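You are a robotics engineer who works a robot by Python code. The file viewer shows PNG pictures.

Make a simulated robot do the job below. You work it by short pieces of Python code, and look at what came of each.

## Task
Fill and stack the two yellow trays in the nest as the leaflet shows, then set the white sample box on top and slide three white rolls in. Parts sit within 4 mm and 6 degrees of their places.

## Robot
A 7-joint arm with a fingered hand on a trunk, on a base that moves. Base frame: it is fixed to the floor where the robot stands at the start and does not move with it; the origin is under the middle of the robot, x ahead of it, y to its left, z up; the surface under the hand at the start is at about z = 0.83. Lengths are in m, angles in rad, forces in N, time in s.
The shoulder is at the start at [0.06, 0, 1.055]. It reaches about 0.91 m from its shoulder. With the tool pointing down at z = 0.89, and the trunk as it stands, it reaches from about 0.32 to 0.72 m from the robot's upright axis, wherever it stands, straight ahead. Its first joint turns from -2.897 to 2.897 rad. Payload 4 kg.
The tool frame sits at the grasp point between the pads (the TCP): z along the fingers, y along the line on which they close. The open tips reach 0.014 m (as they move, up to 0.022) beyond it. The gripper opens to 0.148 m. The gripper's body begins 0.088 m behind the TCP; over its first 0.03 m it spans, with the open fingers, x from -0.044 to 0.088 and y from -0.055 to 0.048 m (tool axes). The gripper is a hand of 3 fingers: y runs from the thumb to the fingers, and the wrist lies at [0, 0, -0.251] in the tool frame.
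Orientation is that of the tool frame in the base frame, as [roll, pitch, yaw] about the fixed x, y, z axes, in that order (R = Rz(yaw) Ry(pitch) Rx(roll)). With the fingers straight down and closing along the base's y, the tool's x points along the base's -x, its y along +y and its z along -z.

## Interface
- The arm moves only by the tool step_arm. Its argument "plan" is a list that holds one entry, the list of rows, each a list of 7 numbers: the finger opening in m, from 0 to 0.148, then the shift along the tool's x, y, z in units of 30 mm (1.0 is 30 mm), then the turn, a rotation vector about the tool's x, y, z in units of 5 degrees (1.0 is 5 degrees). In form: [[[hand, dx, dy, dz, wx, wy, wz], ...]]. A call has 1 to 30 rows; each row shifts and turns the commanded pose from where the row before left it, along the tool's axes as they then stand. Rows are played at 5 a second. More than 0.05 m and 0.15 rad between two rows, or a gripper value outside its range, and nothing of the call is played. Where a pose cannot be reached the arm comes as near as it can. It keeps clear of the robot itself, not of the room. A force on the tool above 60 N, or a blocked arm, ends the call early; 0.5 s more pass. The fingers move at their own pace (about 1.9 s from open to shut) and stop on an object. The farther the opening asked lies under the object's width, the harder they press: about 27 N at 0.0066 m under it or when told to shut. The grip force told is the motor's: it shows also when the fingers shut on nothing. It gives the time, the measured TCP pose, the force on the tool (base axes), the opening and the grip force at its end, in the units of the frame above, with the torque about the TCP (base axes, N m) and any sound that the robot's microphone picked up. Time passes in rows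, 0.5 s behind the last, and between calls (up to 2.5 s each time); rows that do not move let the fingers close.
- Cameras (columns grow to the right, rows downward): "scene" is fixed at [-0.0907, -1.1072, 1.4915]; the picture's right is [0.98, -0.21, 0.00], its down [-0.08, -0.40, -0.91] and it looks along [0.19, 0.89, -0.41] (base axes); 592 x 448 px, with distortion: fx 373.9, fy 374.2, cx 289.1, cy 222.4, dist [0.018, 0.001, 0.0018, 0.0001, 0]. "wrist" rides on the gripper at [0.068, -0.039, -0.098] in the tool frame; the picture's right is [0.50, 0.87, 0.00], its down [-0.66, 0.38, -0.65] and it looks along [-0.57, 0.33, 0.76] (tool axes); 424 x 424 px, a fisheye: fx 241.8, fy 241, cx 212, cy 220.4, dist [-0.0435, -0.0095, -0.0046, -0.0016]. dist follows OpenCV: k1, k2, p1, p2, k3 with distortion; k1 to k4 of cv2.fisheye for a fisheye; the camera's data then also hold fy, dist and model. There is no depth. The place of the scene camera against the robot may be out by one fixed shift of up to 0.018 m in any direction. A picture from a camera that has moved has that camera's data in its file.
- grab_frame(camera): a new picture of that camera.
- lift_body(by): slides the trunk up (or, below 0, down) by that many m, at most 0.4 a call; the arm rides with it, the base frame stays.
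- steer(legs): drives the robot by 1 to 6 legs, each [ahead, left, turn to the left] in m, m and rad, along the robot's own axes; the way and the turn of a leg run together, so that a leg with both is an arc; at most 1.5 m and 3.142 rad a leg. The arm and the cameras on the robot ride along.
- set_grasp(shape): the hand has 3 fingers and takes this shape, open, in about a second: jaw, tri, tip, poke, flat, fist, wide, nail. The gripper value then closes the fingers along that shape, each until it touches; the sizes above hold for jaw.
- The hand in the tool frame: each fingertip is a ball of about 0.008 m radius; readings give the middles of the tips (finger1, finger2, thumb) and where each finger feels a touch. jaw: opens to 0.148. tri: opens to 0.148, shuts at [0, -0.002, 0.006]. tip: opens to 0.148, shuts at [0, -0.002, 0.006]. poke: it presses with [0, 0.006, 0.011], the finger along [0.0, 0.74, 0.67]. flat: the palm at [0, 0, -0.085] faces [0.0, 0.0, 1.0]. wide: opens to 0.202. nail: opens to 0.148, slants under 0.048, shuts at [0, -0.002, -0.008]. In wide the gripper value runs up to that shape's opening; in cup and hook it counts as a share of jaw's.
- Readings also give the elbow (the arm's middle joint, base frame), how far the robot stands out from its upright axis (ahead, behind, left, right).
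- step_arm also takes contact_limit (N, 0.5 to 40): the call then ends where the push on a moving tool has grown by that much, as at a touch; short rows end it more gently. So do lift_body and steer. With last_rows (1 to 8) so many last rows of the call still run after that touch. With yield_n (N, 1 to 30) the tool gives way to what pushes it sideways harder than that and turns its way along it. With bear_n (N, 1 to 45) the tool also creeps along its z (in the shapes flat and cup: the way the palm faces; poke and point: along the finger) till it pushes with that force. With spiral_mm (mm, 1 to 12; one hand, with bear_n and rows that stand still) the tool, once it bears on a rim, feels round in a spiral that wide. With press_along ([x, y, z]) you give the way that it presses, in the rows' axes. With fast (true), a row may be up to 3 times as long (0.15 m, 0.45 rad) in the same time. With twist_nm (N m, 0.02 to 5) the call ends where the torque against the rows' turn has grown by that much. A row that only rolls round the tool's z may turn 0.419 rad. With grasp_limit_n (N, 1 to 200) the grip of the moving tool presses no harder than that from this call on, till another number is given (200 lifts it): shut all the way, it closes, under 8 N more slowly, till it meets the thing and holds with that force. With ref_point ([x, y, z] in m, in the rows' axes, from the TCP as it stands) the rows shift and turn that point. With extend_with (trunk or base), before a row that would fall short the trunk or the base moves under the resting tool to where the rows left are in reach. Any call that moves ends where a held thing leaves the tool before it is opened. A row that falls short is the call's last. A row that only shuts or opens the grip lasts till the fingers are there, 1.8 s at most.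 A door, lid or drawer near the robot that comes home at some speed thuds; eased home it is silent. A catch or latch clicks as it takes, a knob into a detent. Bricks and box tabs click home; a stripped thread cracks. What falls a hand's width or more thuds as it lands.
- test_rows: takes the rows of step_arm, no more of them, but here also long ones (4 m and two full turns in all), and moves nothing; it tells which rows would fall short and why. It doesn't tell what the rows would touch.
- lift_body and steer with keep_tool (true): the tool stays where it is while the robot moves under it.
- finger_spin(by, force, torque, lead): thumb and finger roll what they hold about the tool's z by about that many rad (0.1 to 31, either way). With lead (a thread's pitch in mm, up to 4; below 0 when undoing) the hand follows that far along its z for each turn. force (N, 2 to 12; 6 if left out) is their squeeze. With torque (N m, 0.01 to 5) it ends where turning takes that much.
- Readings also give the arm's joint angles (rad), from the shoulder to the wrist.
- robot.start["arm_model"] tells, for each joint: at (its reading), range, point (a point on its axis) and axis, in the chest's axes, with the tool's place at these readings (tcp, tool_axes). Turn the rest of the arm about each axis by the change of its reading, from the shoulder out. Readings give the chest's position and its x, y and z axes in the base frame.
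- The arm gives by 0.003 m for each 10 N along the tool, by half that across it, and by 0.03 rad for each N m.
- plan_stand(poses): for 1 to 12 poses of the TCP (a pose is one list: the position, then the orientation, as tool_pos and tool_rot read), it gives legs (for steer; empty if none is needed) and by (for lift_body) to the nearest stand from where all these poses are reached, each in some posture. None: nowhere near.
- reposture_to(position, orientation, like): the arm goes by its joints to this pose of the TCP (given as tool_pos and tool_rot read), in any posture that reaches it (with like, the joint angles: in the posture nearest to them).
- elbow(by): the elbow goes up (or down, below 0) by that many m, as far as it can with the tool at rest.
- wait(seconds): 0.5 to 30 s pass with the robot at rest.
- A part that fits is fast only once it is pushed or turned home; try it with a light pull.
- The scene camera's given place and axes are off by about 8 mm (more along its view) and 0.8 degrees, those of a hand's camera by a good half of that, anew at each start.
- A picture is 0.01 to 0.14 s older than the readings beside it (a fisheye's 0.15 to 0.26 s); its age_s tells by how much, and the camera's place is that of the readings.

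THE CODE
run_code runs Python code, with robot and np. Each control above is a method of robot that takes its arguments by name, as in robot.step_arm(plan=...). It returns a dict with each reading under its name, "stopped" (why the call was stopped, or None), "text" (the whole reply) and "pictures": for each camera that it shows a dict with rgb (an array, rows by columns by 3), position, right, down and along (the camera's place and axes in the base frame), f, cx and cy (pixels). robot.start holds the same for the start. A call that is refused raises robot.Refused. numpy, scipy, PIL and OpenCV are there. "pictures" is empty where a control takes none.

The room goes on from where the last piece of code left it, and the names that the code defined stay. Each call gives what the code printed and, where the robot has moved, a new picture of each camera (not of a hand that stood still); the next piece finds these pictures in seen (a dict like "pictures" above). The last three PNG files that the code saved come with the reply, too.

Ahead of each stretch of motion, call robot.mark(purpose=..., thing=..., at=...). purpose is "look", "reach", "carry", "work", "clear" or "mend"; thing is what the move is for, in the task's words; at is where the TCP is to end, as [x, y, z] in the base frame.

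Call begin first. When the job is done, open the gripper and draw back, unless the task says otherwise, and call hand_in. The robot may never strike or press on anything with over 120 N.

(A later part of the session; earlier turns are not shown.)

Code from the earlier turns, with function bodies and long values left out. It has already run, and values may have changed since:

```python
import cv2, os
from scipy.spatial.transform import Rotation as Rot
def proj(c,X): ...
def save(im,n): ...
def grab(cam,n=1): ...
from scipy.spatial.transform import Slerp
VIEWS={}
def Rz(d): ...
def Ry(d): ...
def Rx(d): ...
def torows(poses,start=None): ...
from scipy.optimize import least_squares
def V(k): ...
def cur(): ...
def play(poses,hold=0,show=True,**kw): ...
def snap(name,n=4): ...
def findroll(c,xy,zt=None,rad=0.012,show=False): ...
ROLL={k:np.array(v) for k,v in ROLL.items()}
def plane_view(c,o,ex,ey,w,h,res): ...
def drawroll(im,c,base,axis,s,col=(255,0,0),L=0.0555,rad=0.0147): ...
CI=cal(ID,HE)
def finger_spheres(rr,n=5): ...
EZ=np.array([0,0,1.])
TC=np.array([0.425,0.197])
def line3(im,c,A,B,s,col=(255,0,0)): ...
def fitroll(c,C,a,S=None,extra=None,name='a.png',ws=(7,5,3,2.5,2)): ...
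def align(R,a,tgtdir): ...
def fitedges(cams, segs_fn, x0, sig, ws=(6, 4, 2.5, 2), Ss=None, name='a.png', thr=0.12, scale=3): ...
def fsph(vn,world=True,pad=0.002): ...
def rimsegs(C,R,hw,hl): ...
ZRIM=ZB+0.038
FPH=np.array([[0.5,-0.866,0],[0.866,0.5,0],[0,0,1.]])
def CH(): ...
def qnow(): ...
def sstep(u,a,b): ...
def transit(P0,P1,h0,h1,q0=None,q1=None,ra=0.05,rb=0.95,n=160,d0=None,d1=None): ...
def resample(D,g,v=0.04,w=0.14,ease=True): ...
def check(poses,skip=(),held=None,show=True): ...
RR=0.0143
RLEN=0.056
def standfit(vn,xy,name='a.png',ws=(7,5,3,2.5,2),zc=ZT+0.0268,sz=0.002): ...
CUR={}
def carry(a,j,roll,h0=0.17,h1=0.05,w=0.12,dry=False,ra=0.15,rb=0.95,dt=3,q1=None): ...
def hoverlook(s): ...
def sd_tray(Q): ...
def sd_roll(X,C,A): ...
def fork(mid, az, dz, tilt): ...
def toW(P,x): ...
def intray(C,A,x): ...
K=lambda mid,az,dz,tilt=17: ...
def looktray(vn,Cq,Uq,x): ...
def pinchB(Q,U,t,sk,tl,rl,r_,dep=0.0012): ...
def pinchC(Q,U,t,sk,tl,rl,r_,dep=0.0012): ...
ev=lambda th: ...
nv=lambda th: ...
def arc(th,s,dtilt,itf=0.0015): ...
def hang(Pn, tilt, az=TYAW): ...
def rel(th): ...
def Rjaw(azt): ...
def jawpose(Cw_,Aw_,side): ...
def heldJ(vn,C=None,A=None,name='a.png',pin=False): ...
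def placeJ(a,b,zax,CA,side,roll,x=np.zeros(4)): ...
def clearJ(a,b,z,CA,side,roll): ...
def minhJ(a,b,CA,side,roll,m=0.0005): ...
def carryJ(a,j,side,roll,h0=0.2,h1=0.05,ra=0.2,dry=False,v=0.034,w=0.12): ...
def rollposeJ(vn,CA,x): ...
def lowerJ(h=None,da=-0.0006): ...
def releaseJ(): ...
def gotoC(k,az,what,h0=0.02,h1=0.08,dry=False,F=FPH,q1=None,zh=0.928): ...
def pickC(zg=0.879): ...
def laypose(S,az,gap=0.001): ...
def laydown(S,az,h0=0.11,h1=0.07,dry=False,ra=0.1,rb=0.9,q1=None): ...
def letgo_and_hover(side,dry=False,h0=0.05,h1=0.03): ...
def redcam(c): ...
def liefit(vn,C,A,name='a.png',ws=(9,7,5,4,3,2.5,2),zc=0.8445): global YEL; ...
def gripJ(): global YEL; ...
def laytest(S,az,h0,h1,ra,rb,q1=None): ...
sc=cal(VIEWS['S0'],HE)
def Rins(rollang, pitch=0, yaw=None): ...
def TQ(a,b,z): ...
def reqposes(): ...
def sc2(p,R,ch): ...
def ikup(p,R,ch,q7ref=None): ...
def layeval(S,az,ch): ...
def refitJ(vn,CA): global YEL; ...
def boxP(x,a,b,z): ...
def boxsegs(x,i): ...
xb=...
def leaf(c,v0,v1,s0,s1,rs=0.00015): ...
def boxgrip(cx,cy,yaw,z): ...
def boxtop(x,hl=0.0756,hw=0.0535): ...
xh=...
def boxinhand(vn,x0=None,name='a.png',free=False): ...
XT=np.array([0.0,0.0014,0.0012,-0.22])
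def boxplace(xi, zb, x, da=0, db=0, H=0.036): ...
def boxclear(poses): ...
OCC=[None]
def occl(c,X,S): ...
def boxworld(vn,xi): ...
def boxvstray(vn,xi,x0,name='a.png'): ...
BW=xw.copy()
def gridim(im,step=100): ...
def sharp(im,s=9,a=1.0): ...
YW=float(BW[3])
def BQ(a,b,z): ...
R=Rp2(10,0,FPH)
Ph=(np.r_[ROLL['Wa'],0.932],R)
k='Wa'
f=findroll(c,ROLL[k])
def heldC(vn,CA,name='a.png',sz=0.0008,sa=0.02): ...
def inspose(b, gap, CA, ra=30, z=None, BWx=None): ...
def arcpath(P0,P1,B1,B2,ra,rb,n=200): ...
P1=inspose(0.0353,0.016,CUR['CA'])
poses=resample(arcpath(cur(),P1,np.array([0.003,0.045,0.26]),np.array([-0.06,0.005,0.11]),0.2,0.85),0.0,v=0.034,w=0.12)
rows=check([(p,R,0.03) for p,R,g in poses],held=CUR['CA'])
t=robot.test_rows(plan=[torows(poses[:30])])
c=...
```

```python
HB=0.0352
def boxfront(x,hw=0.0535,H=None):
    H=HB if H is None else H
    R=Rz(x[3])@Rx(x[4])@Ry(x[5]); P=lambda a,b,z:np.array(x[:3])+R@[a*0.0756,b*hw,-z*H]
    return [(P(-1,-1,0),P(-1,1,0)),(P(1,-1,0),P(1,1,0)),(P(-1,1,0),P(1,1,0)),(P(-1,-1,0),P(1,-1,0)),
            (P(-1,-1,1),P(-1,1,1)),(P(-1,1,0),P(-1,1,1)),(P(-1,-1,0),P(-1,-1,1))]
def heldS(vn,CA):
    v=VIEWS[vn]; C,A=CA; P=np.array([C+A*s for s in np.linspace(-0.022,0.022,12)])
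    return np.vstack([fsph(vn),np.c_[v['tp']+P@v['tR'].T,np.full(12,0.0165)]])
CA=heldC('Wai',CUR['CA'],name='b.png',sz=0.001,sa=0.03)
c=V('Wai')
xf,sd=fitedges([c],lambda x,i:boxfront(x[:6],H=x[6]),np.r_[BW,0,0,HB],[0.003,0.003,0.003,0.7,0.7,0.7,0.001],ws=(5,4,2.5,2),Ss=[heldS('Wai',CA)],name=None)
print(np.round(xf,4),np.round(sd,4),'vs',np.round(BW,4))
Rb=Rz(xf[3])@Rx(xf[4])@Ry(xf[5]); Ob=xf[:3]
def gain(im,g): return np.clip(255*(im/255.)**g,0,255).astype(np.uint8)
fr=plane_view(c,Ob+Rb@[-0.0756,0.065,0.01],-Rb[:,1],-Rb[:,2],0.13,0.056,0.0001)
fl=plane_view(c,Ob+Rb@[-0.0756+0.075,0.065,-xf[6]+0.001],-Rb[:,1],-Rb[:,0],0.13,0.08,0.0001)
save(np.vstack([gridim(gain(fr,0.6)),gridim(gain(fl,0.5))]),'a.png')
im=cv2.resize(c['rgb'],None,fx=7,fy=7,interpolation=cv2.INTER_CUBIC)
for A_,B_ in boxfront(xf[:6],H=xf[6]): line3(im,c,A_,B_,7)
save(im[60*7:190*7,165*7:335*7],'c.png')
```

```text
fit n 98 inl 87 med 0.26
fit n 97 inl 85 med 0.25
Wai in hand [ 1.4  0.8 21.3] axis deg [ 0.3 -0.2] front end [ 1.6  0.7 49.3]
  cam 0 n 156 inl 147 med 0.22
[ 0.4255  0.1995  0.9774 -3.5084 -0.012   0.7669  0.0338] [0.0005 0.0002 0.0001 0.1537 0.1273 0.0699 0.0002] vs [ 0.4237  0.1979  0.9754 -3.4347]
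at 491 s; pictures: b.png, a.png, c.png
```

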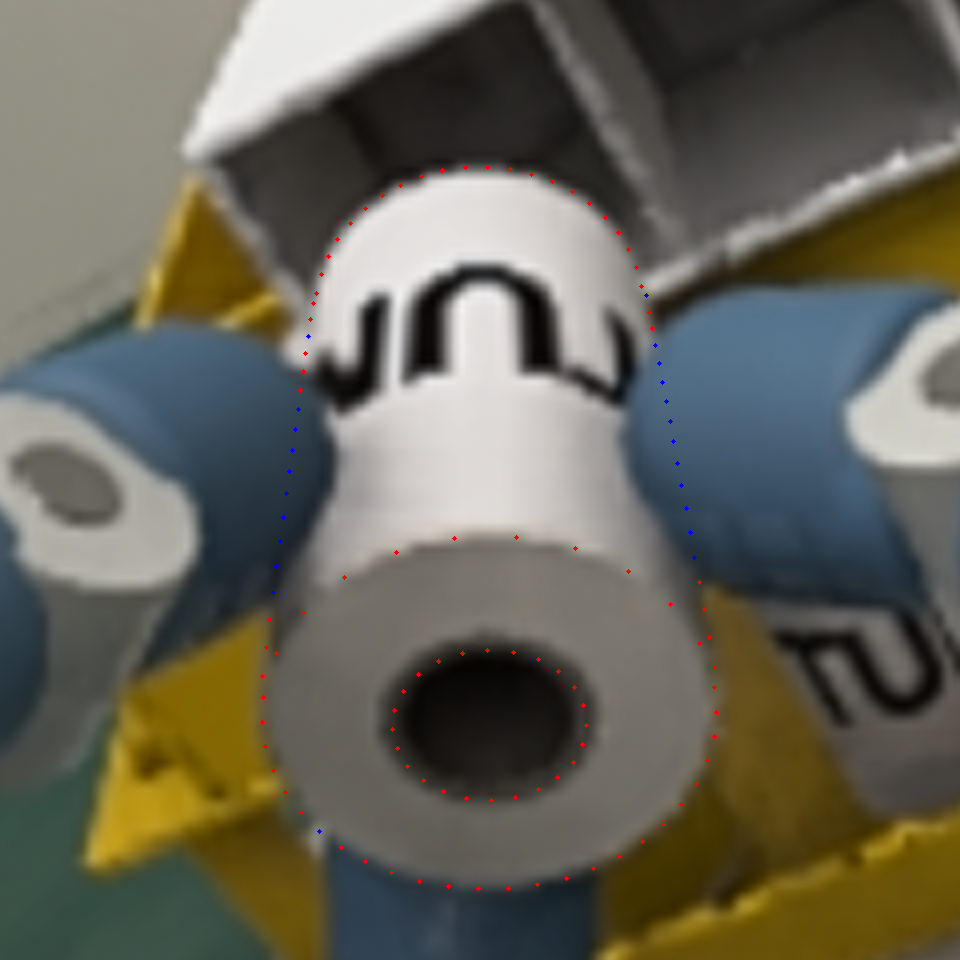

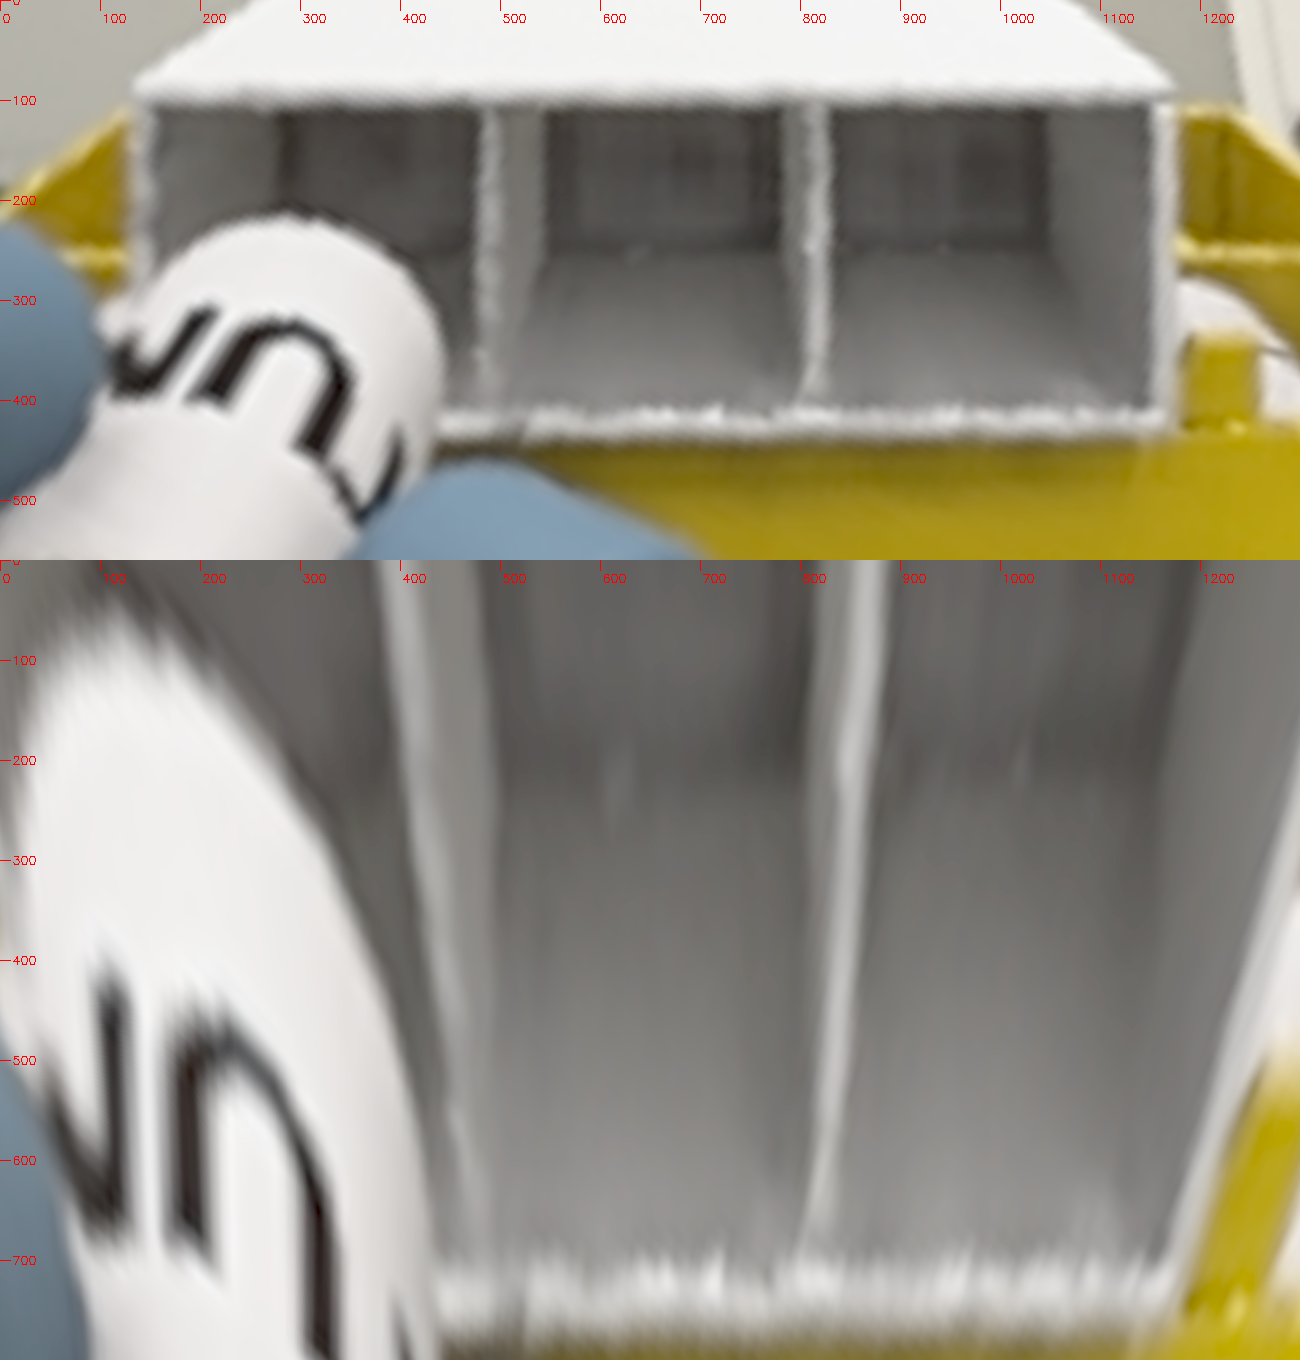

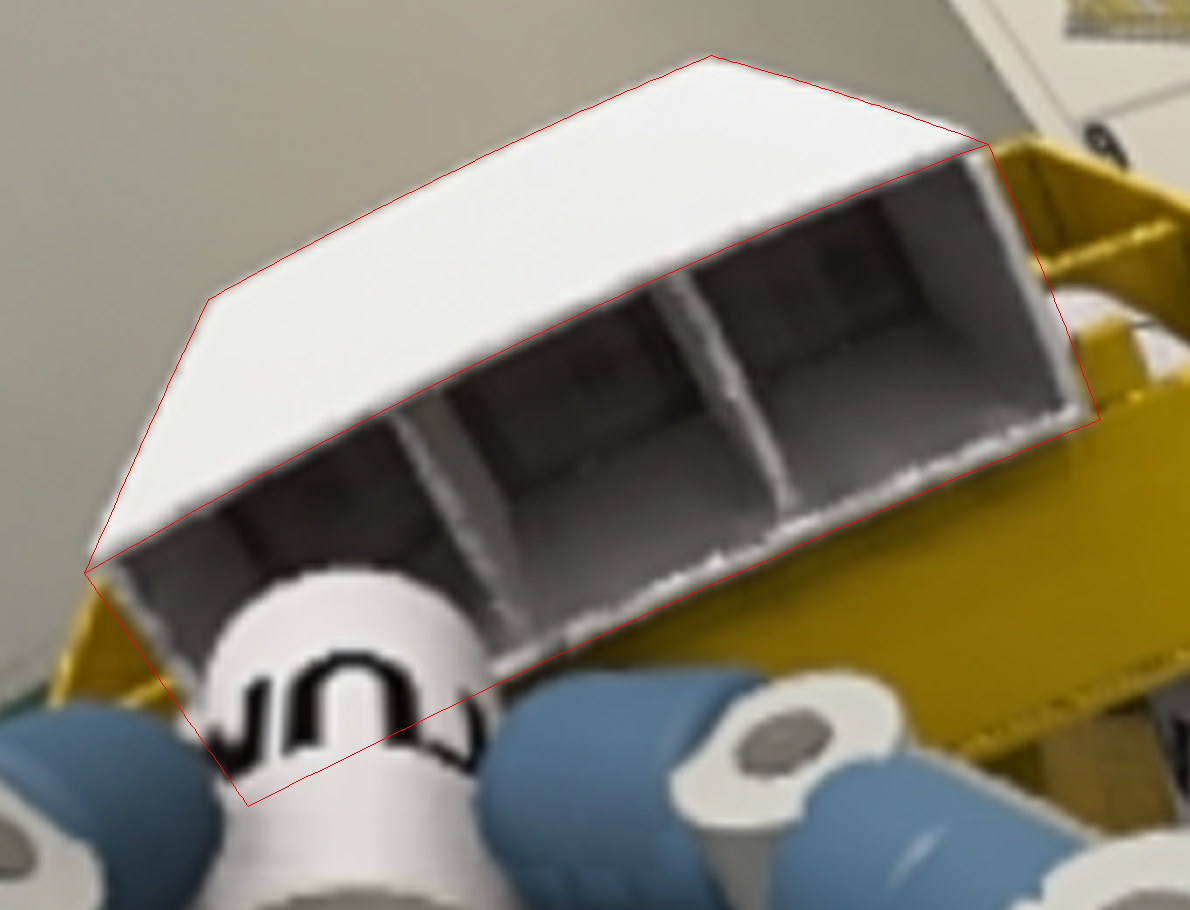

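```python
def plot(profs,name,W=1300,Hh=260):
    ims=[]
    for lab,pr in profs:
        im=np.full((Hh,W,3),255,np.uint8); s=W/len(pr)
        for u in range(0,len(pr),10): cv2.line(im,(int(u*s),0),(int(u*s),Hh),(235,235,235) if u%50 else (190,190,255),1)
        for u in range(0,len(pr),50): cv2.putText(im,str(u),(int(u*s)+1,12),0,0.35,(255,0,0),1)
        cv2.polylines(im,[np.int32(np.c_[np.arange(len(pr))*s,Hh-1-pr*(Hh-15)/255])],False,(0,0,0),1); cv2.putText(im,lab,(300,40),0,0.5,(0,128,0),1); ims.append(im)
    save(np.vstack(ims),name)
B_=fr[...,2].astype(float); F_=fl[...,2].astype(float)
plot([('rows 125-190',B_[125:190].mean(0)),('rows 290-370',B_[290:370].mean(0)),('cols 570-760',B_[:,570:760].mean(1)),('cols 860-1030',B_[:,860:1030].mean(1)),('floor rows 250-400',F_[250:400].mean(0)*2)],'a.png')
# the face as seen on the table, from the earlier pictures
ims=[]
for k in('W8a','W8g','W5a','B0'):
    cc=V(k); Rt=Rz(xb[2]); Ot=np.r_[xb[:2],0.8665]
    ims.append(gridim(gain(plane_view(cc,Ot+Rt@[-0.0756+0.03,0.065,-0.0335],-Rt[:,1],-Rt[:,0],0.13,0.04,0.00013),0.8)))
save(np.vstack(ims),'b.png')
```

```text
at 491 s; pictures: a.png, b.png
```

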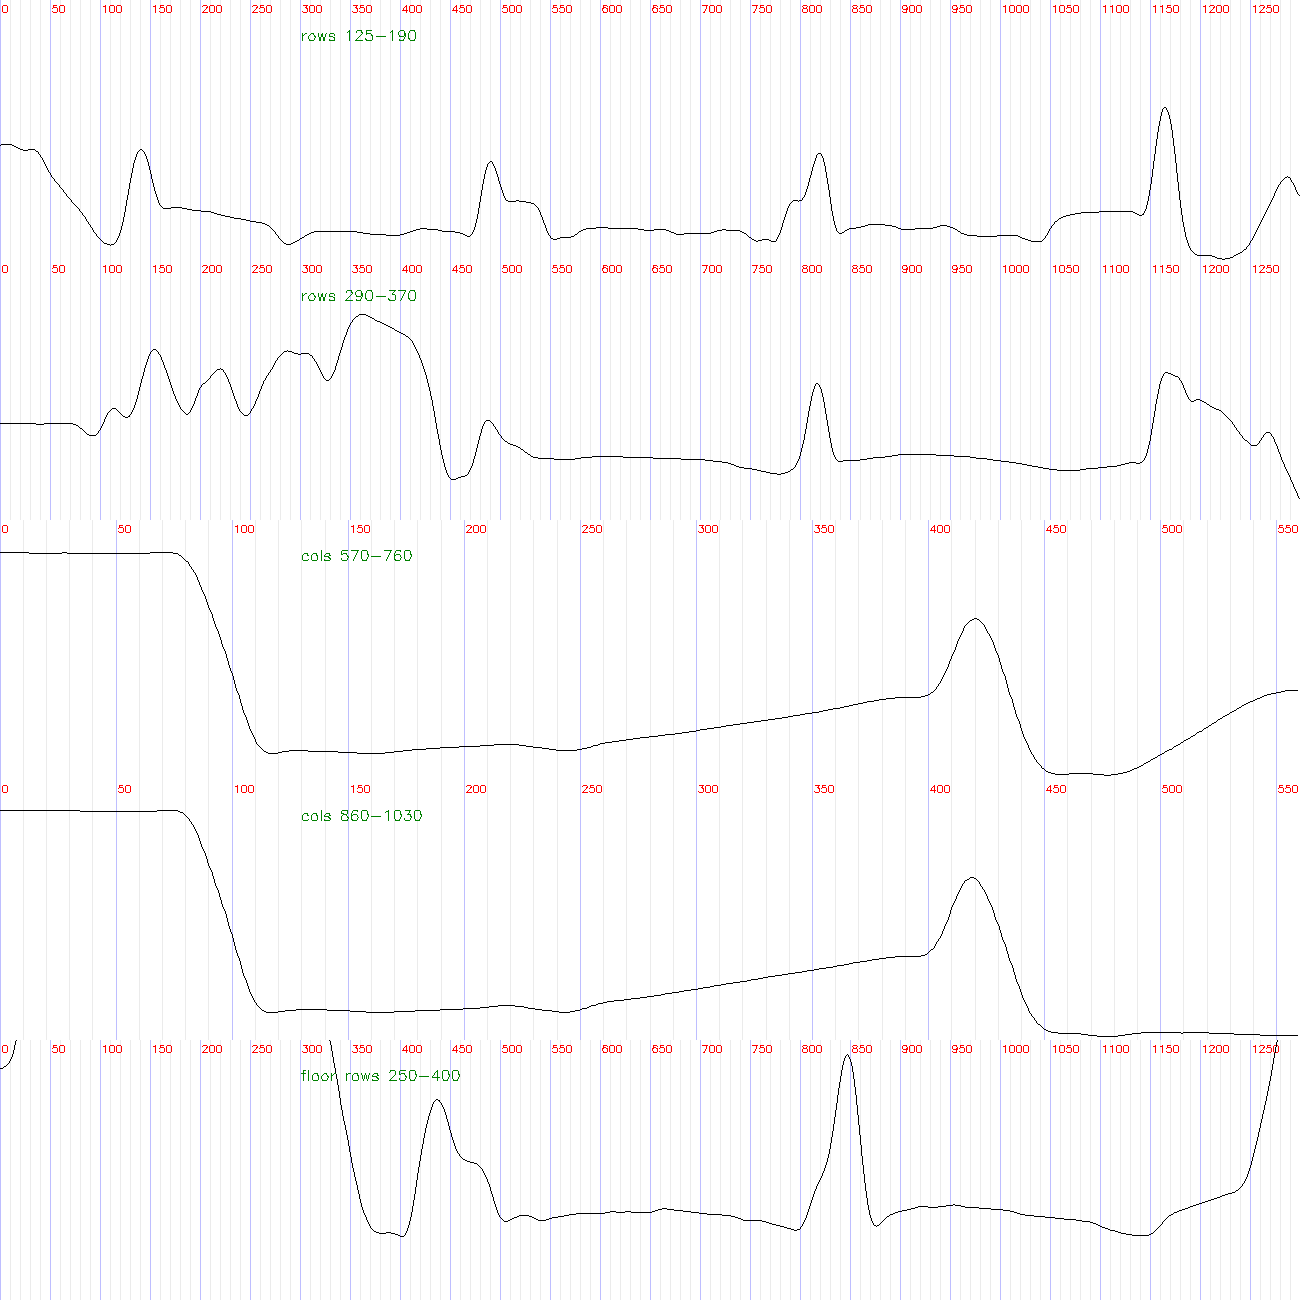

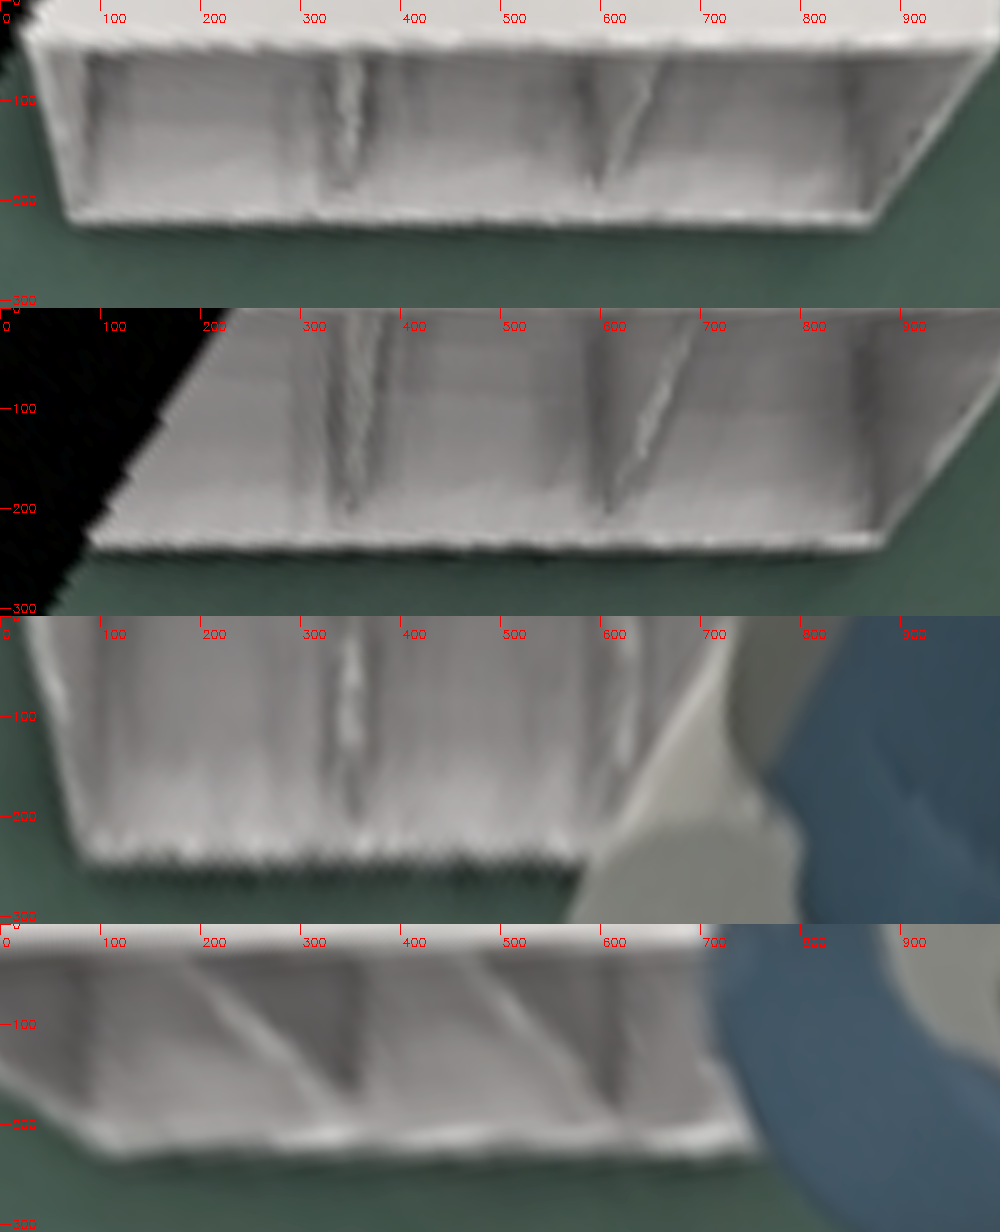

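```python
def facefit(vn,W0,CA=None,WS=0.1035,show='a.png',quiet=False,extraS=None):
    # ridge fit: side walls' and floor plate's front faces, the ceiling's lower edge; returns box top centre + yaw
    c=V(vn); g=c['rgb'][...,2].astype(np.float32); S=heldS(vn,CA) if CA is not None else fsph(vn)
    if extraS is not None: S=np.vstack([S,extraS])
    x=np.r_[W0[:3],W0[3],0.0]; x0=x.copy(); HL=0.075; H=0.0358
    def P(x,b,z,a=0): return x[:3]+(Rz(x[3])@Rx(x[4])@np.stack(np.broadcast_arrays(-HL+a,b,-np.asarray(z,float))).astype(float)).T
    zs=np.linspace(0.005,0.031,14); bs=np.r_[np.linspace(-0.047,-0.021,10),np.linspace(-0.013,0.013,10),np.linspace(0.021,0.047,10)]
    L=[('ridge',WS/2+0*zs,zs,0,'b'),('ridge',-WS/2+0*zs,zs,0,'b'),('ridge',bs,H-0.0009+0*bs,0,'z'),('edge',bs,0.002+0*bs,0,'z'),
       ('ridge',0.0169+0*zs[:10],zs[:10],0.0045,'b'),('ridge',-0.0169+0*zs[:10],zs[:10],0.0045,'b')]
    for Wd in(0.004,0.0025,0.002):
        obs=[]
        for kind,b,z,a,dr in L:
            s=np.arange(-Wd,Wd+1e-6,0.0001); X0=P(x,b,z,a); ok=~occl(c,X0,S); grp=np.arange(len(b))//5
            for gi in np.unique(grp):
                m=(grp==gi)&ok
                if m.sum()<3: continue
                pr=np.array([cv2.remap(g,*[u.astype(np.float32)[None] for u in proj(c,P(x,b[m]+(si if dr=='b' else 0),z[m]+(si if dr=='z' else 0),a)).T],cv2.INTER_CUBIC).mean() for si in s])
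                if kind=='ridge':
                    k=int(np.argmax(pr-0.25*(pr.max()-pr.min())*(s/Wd)**2))
                    if k<3 or k>len(s)-4 or pr[k]-max(pr[:k].min(),pr[k:].min())<15: continue
                    lv=pr[k]-0.5*(pr[k]-max(pr[max(0,k-18):k].min(),pr[k:k+18].min())); i0=k; i1=k
                    while i0>0 and pr[i0]>lv: i0-=1
                    while i1<len(s)-1 and pr[i1]>lv: i1+=1
                    d=0.5*(s[i0]+s[i1])
                else:
                    hi,lo=pr[:4].mean(),pr[-4:].mean()
                    if hi-lo<30: continue
                    d=s[np.argmax(pr<0.5*(hi+lo))]
                bm,zm=b[m].mean(),z[m].mean(); obs.append((bm,zm,a,dr,P(x,np.array([bm+(d if dr=='b' else 0)]),np.array([zm+(d if dr=='z' else 0)]),a)[0]))
        def f(x):
            R=Rz(x[3])@Rx(x[4]); o=(c['position']-x[:3])@R; r=[]
            for bm,zm,a,dr,X in obs:
                q=(X-x[:3])@R; t=(-HL+a-o[0])/(q[0]-o[0]); q=o+t*(q-o)
                r.append(((q[1]-bm) if dr=='b' else (-q[2]-zm))/(0.00025 if a==0 else 0.0005))
            r=np.array(r); return np.r_[r/(1+(r/2)**2)**0.3,(x-x0)/[0.003,0.004,0.004,0.4,0.5]]
        s_=least_squares(f,x,x_scale=[.001]*3+[.3]*2); x=s_.x
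    if not quiet: print(' face',np.round(x,4),'d',np.round((x[:3]-W0[:3])*1000,1),'n',len(obs),'res',np.round(f(x)[:len(obs)]*0.25,1))
    R=Rz(x[3])@Rx(x[4])
    if show:
        im=gain(plane_view(c,x[:3]+R@[-HL,0.065,0.01],-R[:,1],-R[:,2],0.13,0.056,0.0001),0.7).copy()
        for b in(-0.051,0.051): cv2.line(im,(int(650-b*1e4),120),(int(650-b*1e4),438),(255,0,0),1)
        for z in(120,438): cv2.line(im,(140,z),(1160,z),(255,0,0),1)
        save(im,show)
    return x
CHB=[0.0343,0.0,-0.0343]
def rollvsbox(vn,CA,x,j):
    v=VIEWS[vn]; C,A=CA; R=Rz(x[3])@Rx(x[4]); e=(v['tp']+v['tR']@(C-A*0.028)-x[:3])@R; d=(v['tR']@-A)@R
    o=np.array([-0.075-e[0],e[1]-CHB[j],e[2]+0.0179]); print(' roll end: gap %.1f left %.2f up %.2f | yaw %.1f pitch(up) %.1f'%(*(o*1000),np.degrees(np.arctan2(d[1],d[0])),np.degrees(np.arcsin(d[2])))); return o,d
CAm=(0.5*(CA[0]+CUR['CA'][0]),0.5*(CA[1]+CUR['CA'][1]))
for WS in(0.1025,0.1035,0.104):
    x=facefit('Wai',np.r_[xf[0],xf[1],xf[2]+0.002,BW[3]],CA,WS=WS); print(WS,np.round((x[:3]-BW[:3])*1000,1)); rollvsbox('Wai',CA,x,0); rollvsbox('Wai',CUR['CA'],x,0)
```

```text
face [ 0.4254  0.1993  0.9807 -3.4129 -0.2342] d [-0.1 -0.2  1.3] n 18 res [ 0.1 -0.  -0.1 -0.2 -0.1 -0.2 -0.2 -0.2  0.2  0.3  0.1  0.1  0.1  0.1  0.   0.1  0.1  0.2]
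0.1025 [1.7 1.3 5.3]
 roll end: gap 19.5 left -2.01 up -3.71 | yaw 0.2 pitch(up) 1.3
 roll end: gap 18.8 left -1.76 up -5.00 | yaw 0.1 pitch(up) -0.1
 face [ 0.4267  0.1992  0.9802 -3.4451 -0.1781] d [ 1.3 -0.3  0.8] n 18 res [-0.   0.1 -0.1 -0.1 -0.1 -0.1 -0.  -0.1  0.1  0.1  0.1  0.   0.   0.   0.1  0.1  0.   0.1]
0.1035 [3.1 1.3 4.8]
 roll end: gap 20.9 left -2.11 up -3.30 | yaw 0.2 pitch(up) 1.3
 roll end: gap 20.1 left -1.85 up -4.58 | yaw 0.2 pitch(up) -0.1
 face [ 0.4273  0.1992  0.9801 -3.4614 -0.1363] d [ 1.8 -0.3  0.6] n 18 res [-0.1  0.1 -0.  -0.1 -0.  -0.   0.  -0.   0.   0.1 -0.  -0.   0.   0.   0.1  0.1 -0.   0. ]
0.104 [3.6 1.3 4.6]
 roll end: gap 21.5 left -2.19 up -3.14 | yaw 0.2 pitch(up) 1.3
 roll end: gap 20.7 left -1.94 up -4.43 | yaw 0.2 pitch(up) -0.1
at 491 s; pictures: a.png
```

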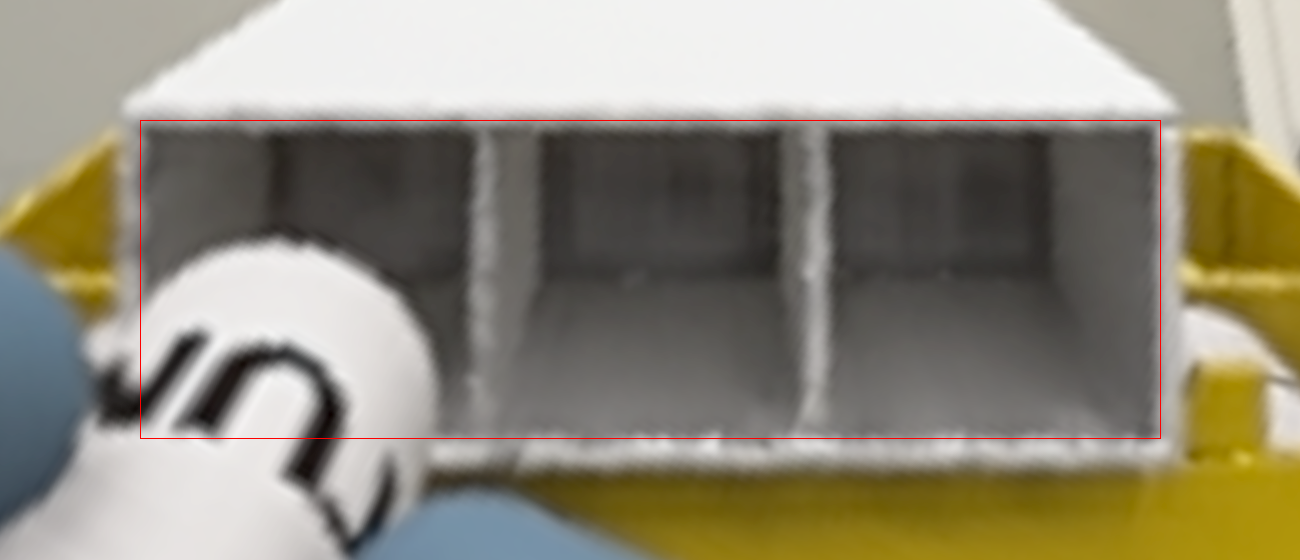

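```python
def rollfront(vn,zf=0.050,c0=(0.001,0.001),rad=None,name=None):
    # mid-level outline of the held roll's front edge, in the tool plane z=zf
    v=VIEWS[vn]; c=dict(CI,rgb=v['rgb']); g=c['rgb'][...,2].astype(np.float32); ce=np.array(c0); r0=0.0142; P=[]
    cd=np.arctan2(-0.039,0.068)
    for th in cd+np.radians(np.arange(-66,67,4)):
        rs=np.arange(r0-0.003,r0+0.003,0.00005); pr=0
        for dth in(-0.03,0,0.03):
            d=np.array([np.cos(th+dth),np.sin(th+dth)]); uv=proj(c,np.c_[ce+rs[:,None]*d,0*rs+zf]).astype(np.float32); pr=pr+cv2.remap(g,uv[:,0][None],uv[:,1][None],cv2.INTER_CUBIC)[0]/3
        k=np.argmin(pr[10:]-pr[:-10])+5; hi=pr[max(0,k-26):max(1,k-16)].mean(); lo=pr[min(k+16,len(pr)-1):k+26].mean()
        if hi-lo<45 or k<20 or k>len(pr)-20: continue
        i=max(0,k-20)+np.argmax(pr[max(0,k-20):]<0.5*(hi+lo)); P.append(ce+rs[i]*np.array([np.cos(th),np.sin(th)]))
    P=np.array(P)
    f=lambda x:(np.hypot(*(P-x[:2]).T)-(x[2] if rad is None else rad))/0.0002
    x=least_squares(lambda x:np.r_[f(x),(x[2]-r0)/0.002],np.r_[ce,r0],x_scale=[1e-3]*3,loss='soft_l1').x
    print(' front end in hand',np.round(x*1000,2),'n',len(P),'rms mm',round(float(np.std(f(x)))*0.2,2)); return x
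rollfront('Wai'); e1=rollfront('Wai',rad=0.014); e2=rollfront('Wai',rad=0.0143)
cs=dict(sc); cs['rgb']=grab('scene',12)['rgb']; s=16
im=cv2.resize(cs['rgb'],None,fx=s,fy=s,interpolation=cv2.INTER_CUBIC); im2=im.copy()
for A_,B_ in boxfront(np.r_[BW,0,0]): line3(im2,cs,A_,B_,s)
v=VIEWS['Wai']; drawroll(im2,cs,v['tp']+v['tR']@(CAm[0]+CAm[1]*0.028),v['tR']@-CAm[1],s,(0,255,255),RLEN,RR)
save(np.vstack([im[182*s:218*s,295*s:375*s],im2[182*s:218*s,295*s:375*s]]),'a.png')
```

```text
front end in hand [ 0.78  1.14 14.35] n 34 rms mm 0.08
 front end in hand [ 1.16  0.93 14.2 ] n 34 rms mm 0.12
 front end in hand [ 0.84  1.1  14.2 ] n 34 rms mm 0.08
at 491 s; pictures: a.png
```

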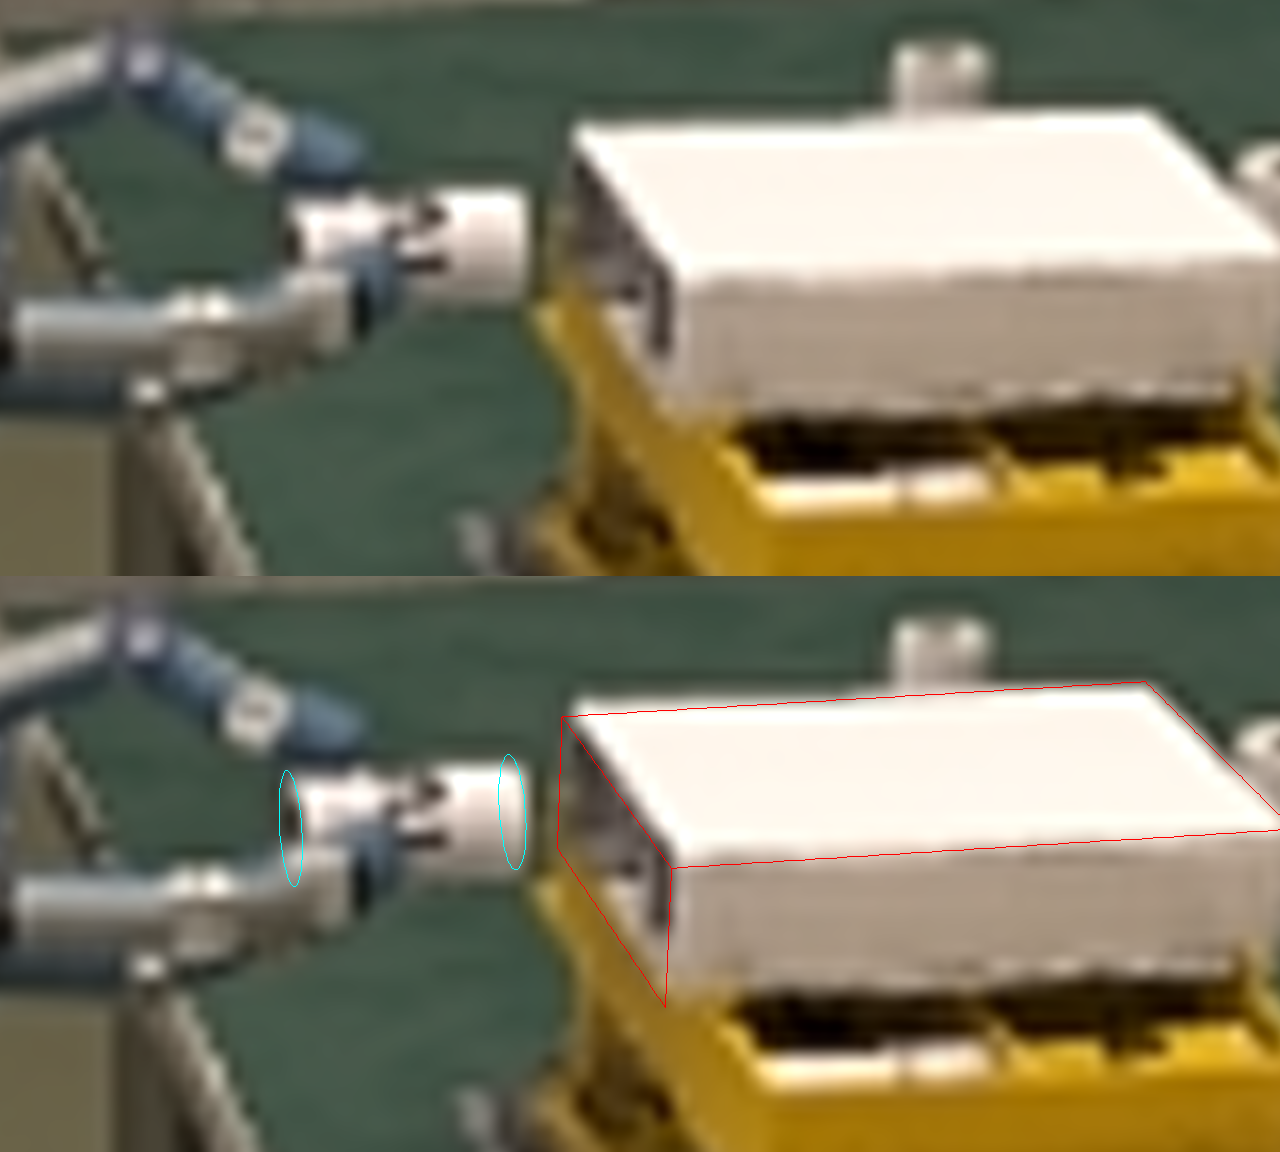

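```python
def boxtop6(x,hl=0.0756,hw=0.0535):
    R=Rz(x[3])@Rx(x[4])@Ry(x[5]); P=lambda a,b:np.array(x[:3])+R@[a*hl,b*hw,0]
    return [(P(-1,-1),P(-1,1)),(P(1,-1),P(1,1)),(P(-1,1),P(1,1)),(P(-1,-1),P(1,-1))]
for vn,x0 in(('Ba',np.r_[xh,0,0]),('Bk',np.r_[BW,0,0])):
    x6,sd=fitedges([V(vn)],lambda x,i:boxtop6(x),x0,[0.004,0.004,0.003,2,3,3],ws=(6,4,2.5,2),Ss=[fsph(vn)],name=None); print(vn,np.round(x6,4),np.round(sd,4))
OCC[0]=(np.array([BW[0],BW[1],BW[2]-0.018]),Rz(BW[3]),np.array([0.0776,0.0555,0.020]))
print(trayfit6('Bk',None,name=None)); OCC[0]=None
for vn in('Yf2v','Yf2s'): print(vn,trayfit6(vn,None,name=None))
a_=cv2.resize(gain(VIEWS['Waa']['rgb'],0.7)[170:380,0:220],None,fx=5,fy=5,interpolation=cv2.INTER_CUBIC); save(a_,'a.png')
a_=cv2.resize(gain(VIEWS['Wai']['rgb'],0.8)[65:175,285:405],None,fx=10,fy=10,interpolation=cv2.INTER_CUBIC); save(a_,'b.png')
im2=cv2.resize(cs['rgb'],None,fx=s,fy=s,interpolation=cv2.INTER_CUBIC)
for A_,B_ in rimsegs(np.r_[TC+XT[:2],ZRIM+0.002],Rz(YW),0.065,0.102): line3(im2,cs,A_,B_,s)
save(im2[182*s:246*s,315*s:390*s],'c.png')
```

```text
cam 0 n 117 inl 117 med 0.04
Ba [ 0.7379  0.5368  0.8659  0.44   -0.2334  0.4522] [0.0001 0.0001 0.0002 0.0899 0.2298 0.1837]
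  cam 0 n 115 inl 114 med 0.03
Bk [ 0.4243  0.1981  0.9763 -3.5339 -0.1461  1.4082] [0.0001 0.0001 0.0002 0.0911 0.2236 0.1879]
tray [-0.9  0.6  2.7] -0.37 sd [0.2 0.5 0.7] n 82 inl 82 med 0.02
[-0.0009  0.0006  0.0027 -0.3665 -0.1035 -0.1241  0.0002  0.0003]
tray [0.3 0.7 3.4] -0.23 sd [0.2 0.6 0.3] n 140 inl 137 med 0.03
Yf2v [ 0.0003  0.0007  0.0034 -0.2332  0.1338  0.5476  0.     -0.0002]
tray [-0.4  1.5  1.9] -0.17 sd [0.2 0.7 0.4] n 123 inl 123 med 0.04
Yf2s [-0.0004  0.0015  0.0019 -0.1703  0.2135  0.1411  0.0004 -0.0001]
at 491 s; pictures: a.png, b.png, c.png
```

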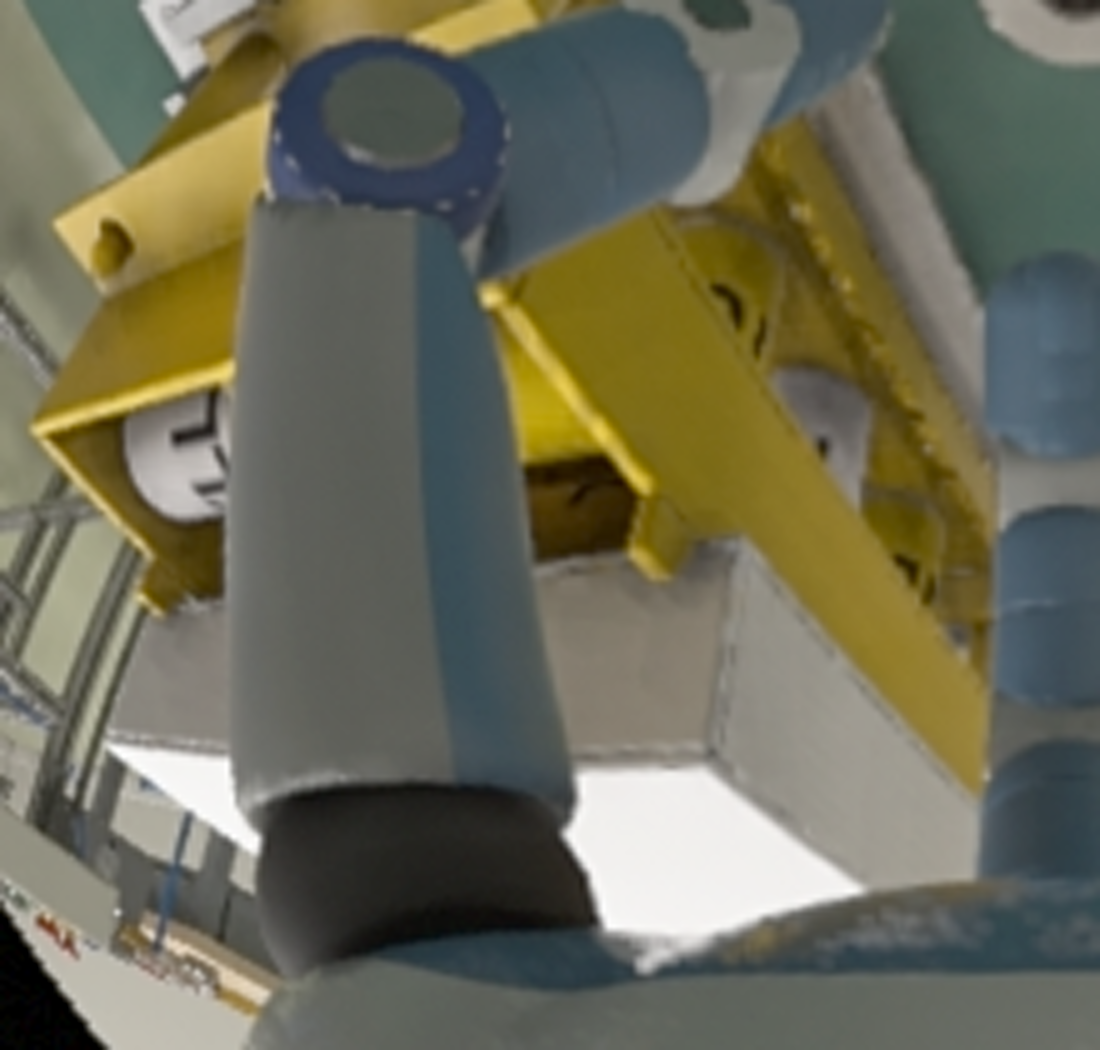

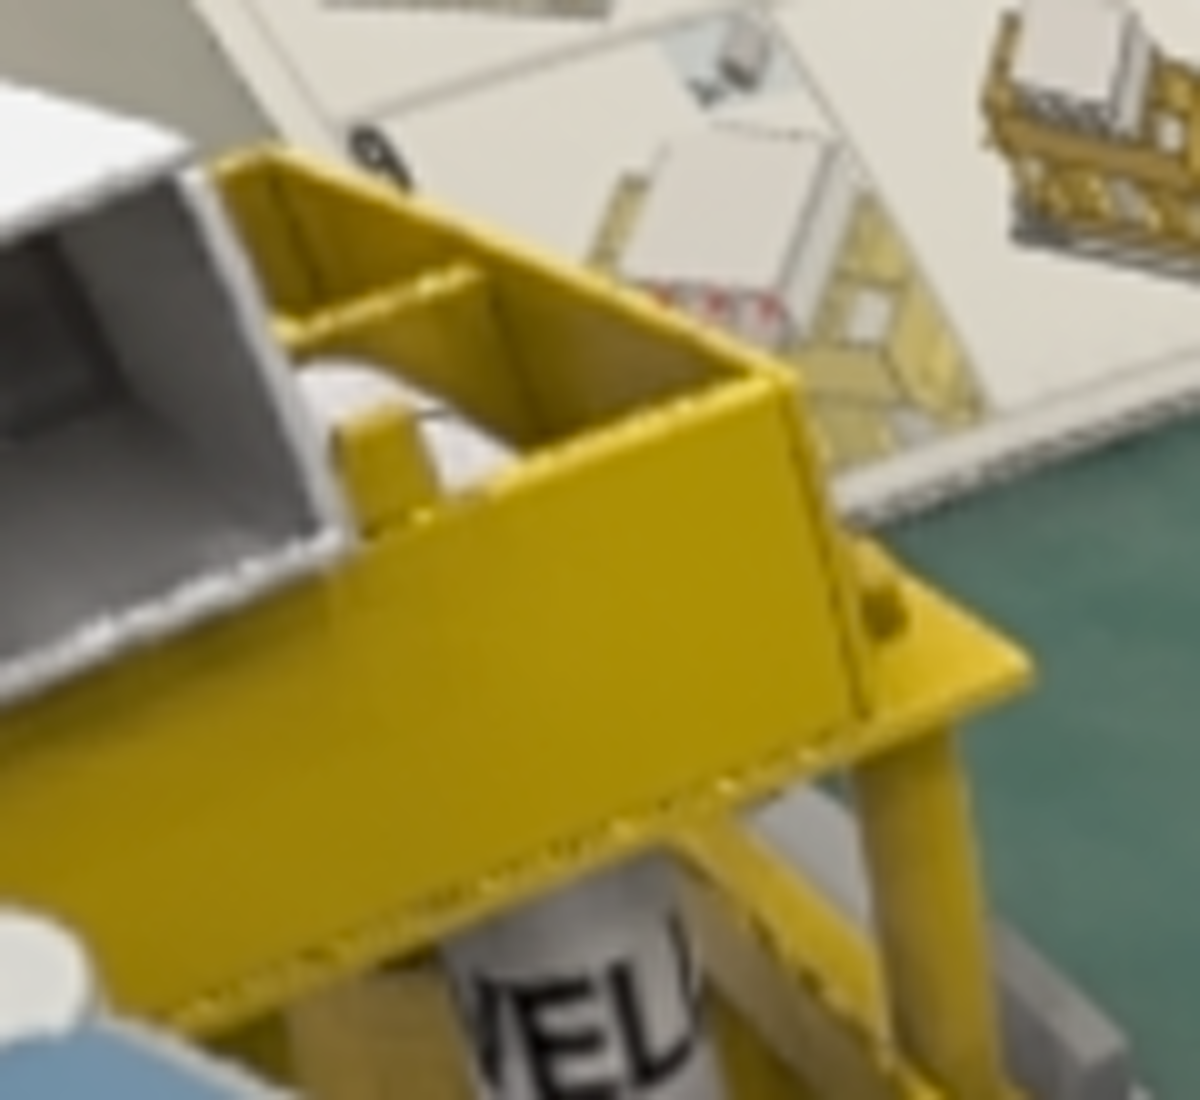

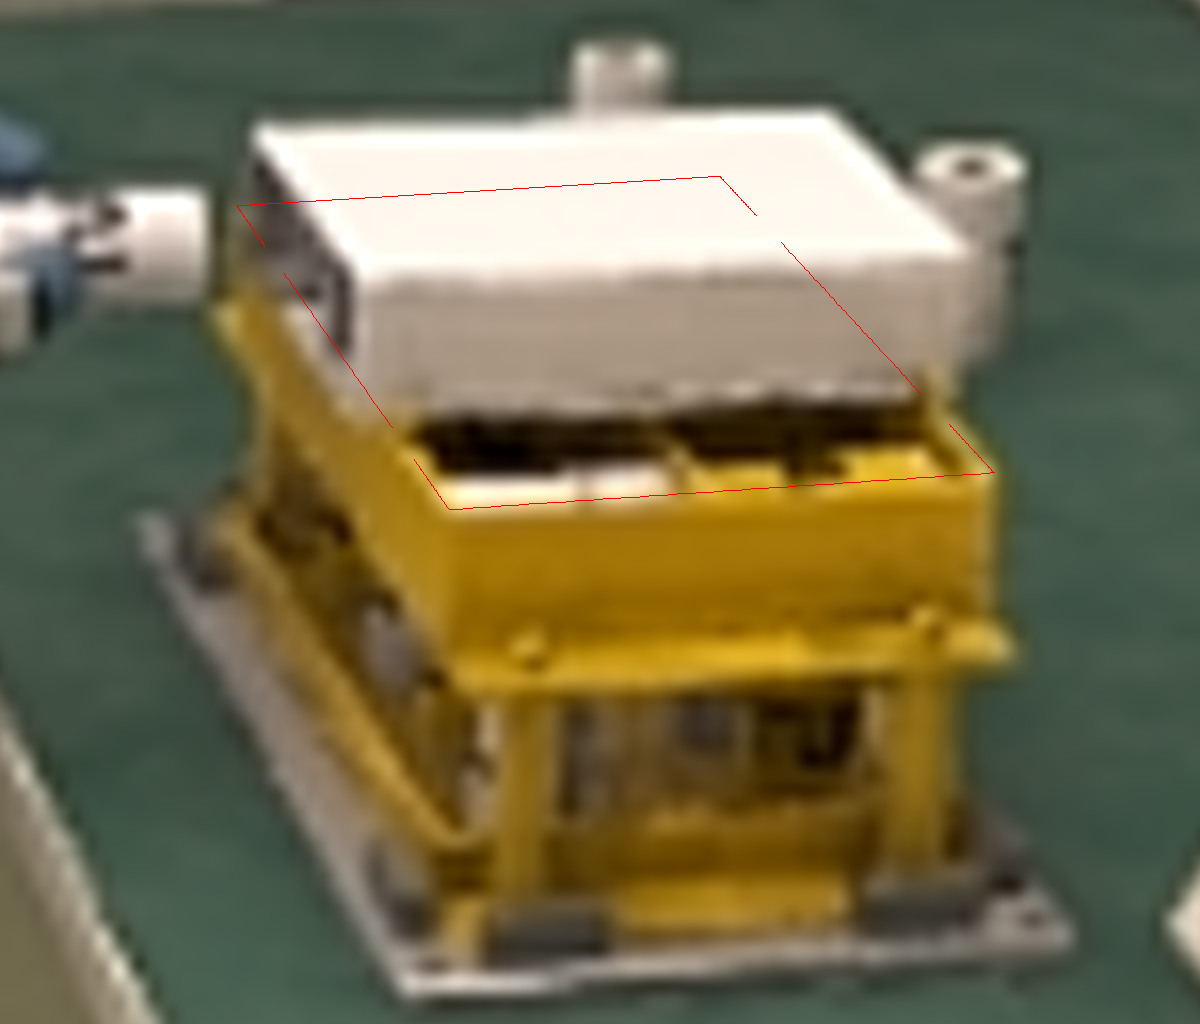

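```python
def stackview(vn,face,off,rs=0.00015,g=0.7):
    c=V(vn); M=Rz(YW); O=np.r_[TC+XT[:2],0]
    if face=='left': im=plane_view(c,O+M@[0.10,off,0.99],-M[:,0],-EZ,0.2,0.165,rs); lab=lambda u:0.10-u*rs
    if face=='front': im=plane_view(c,O+M@[off,0.15,0.99],-M[:,1],-EZ,0.3,0.165,rs); lab=lambda u:0.15-u*rs
    im=gain(im,g).copy()
    for z in np.arange(0.83,0.99,0.01):
        r_=int((0.99-z)/rs); cv2.putText(im,'%.2f'%z,(2,r_-2),0,0.4,(255,0,0),1)
        for u in range(0,im.shape[1],24): cv2.line(im,(u,r_),(u+5,r_),(255,0,0),1)
    return im
save(stackview('Yf2l','left',0.102),'a.png'); save(stackview('Yf2l','left',0.1135),'b.png'); save(stackview('Wai','front',-0.065,rs=0.00022),'c.png')
```

```text
at 491 s; pictures: a.png, b.png, c.png
```

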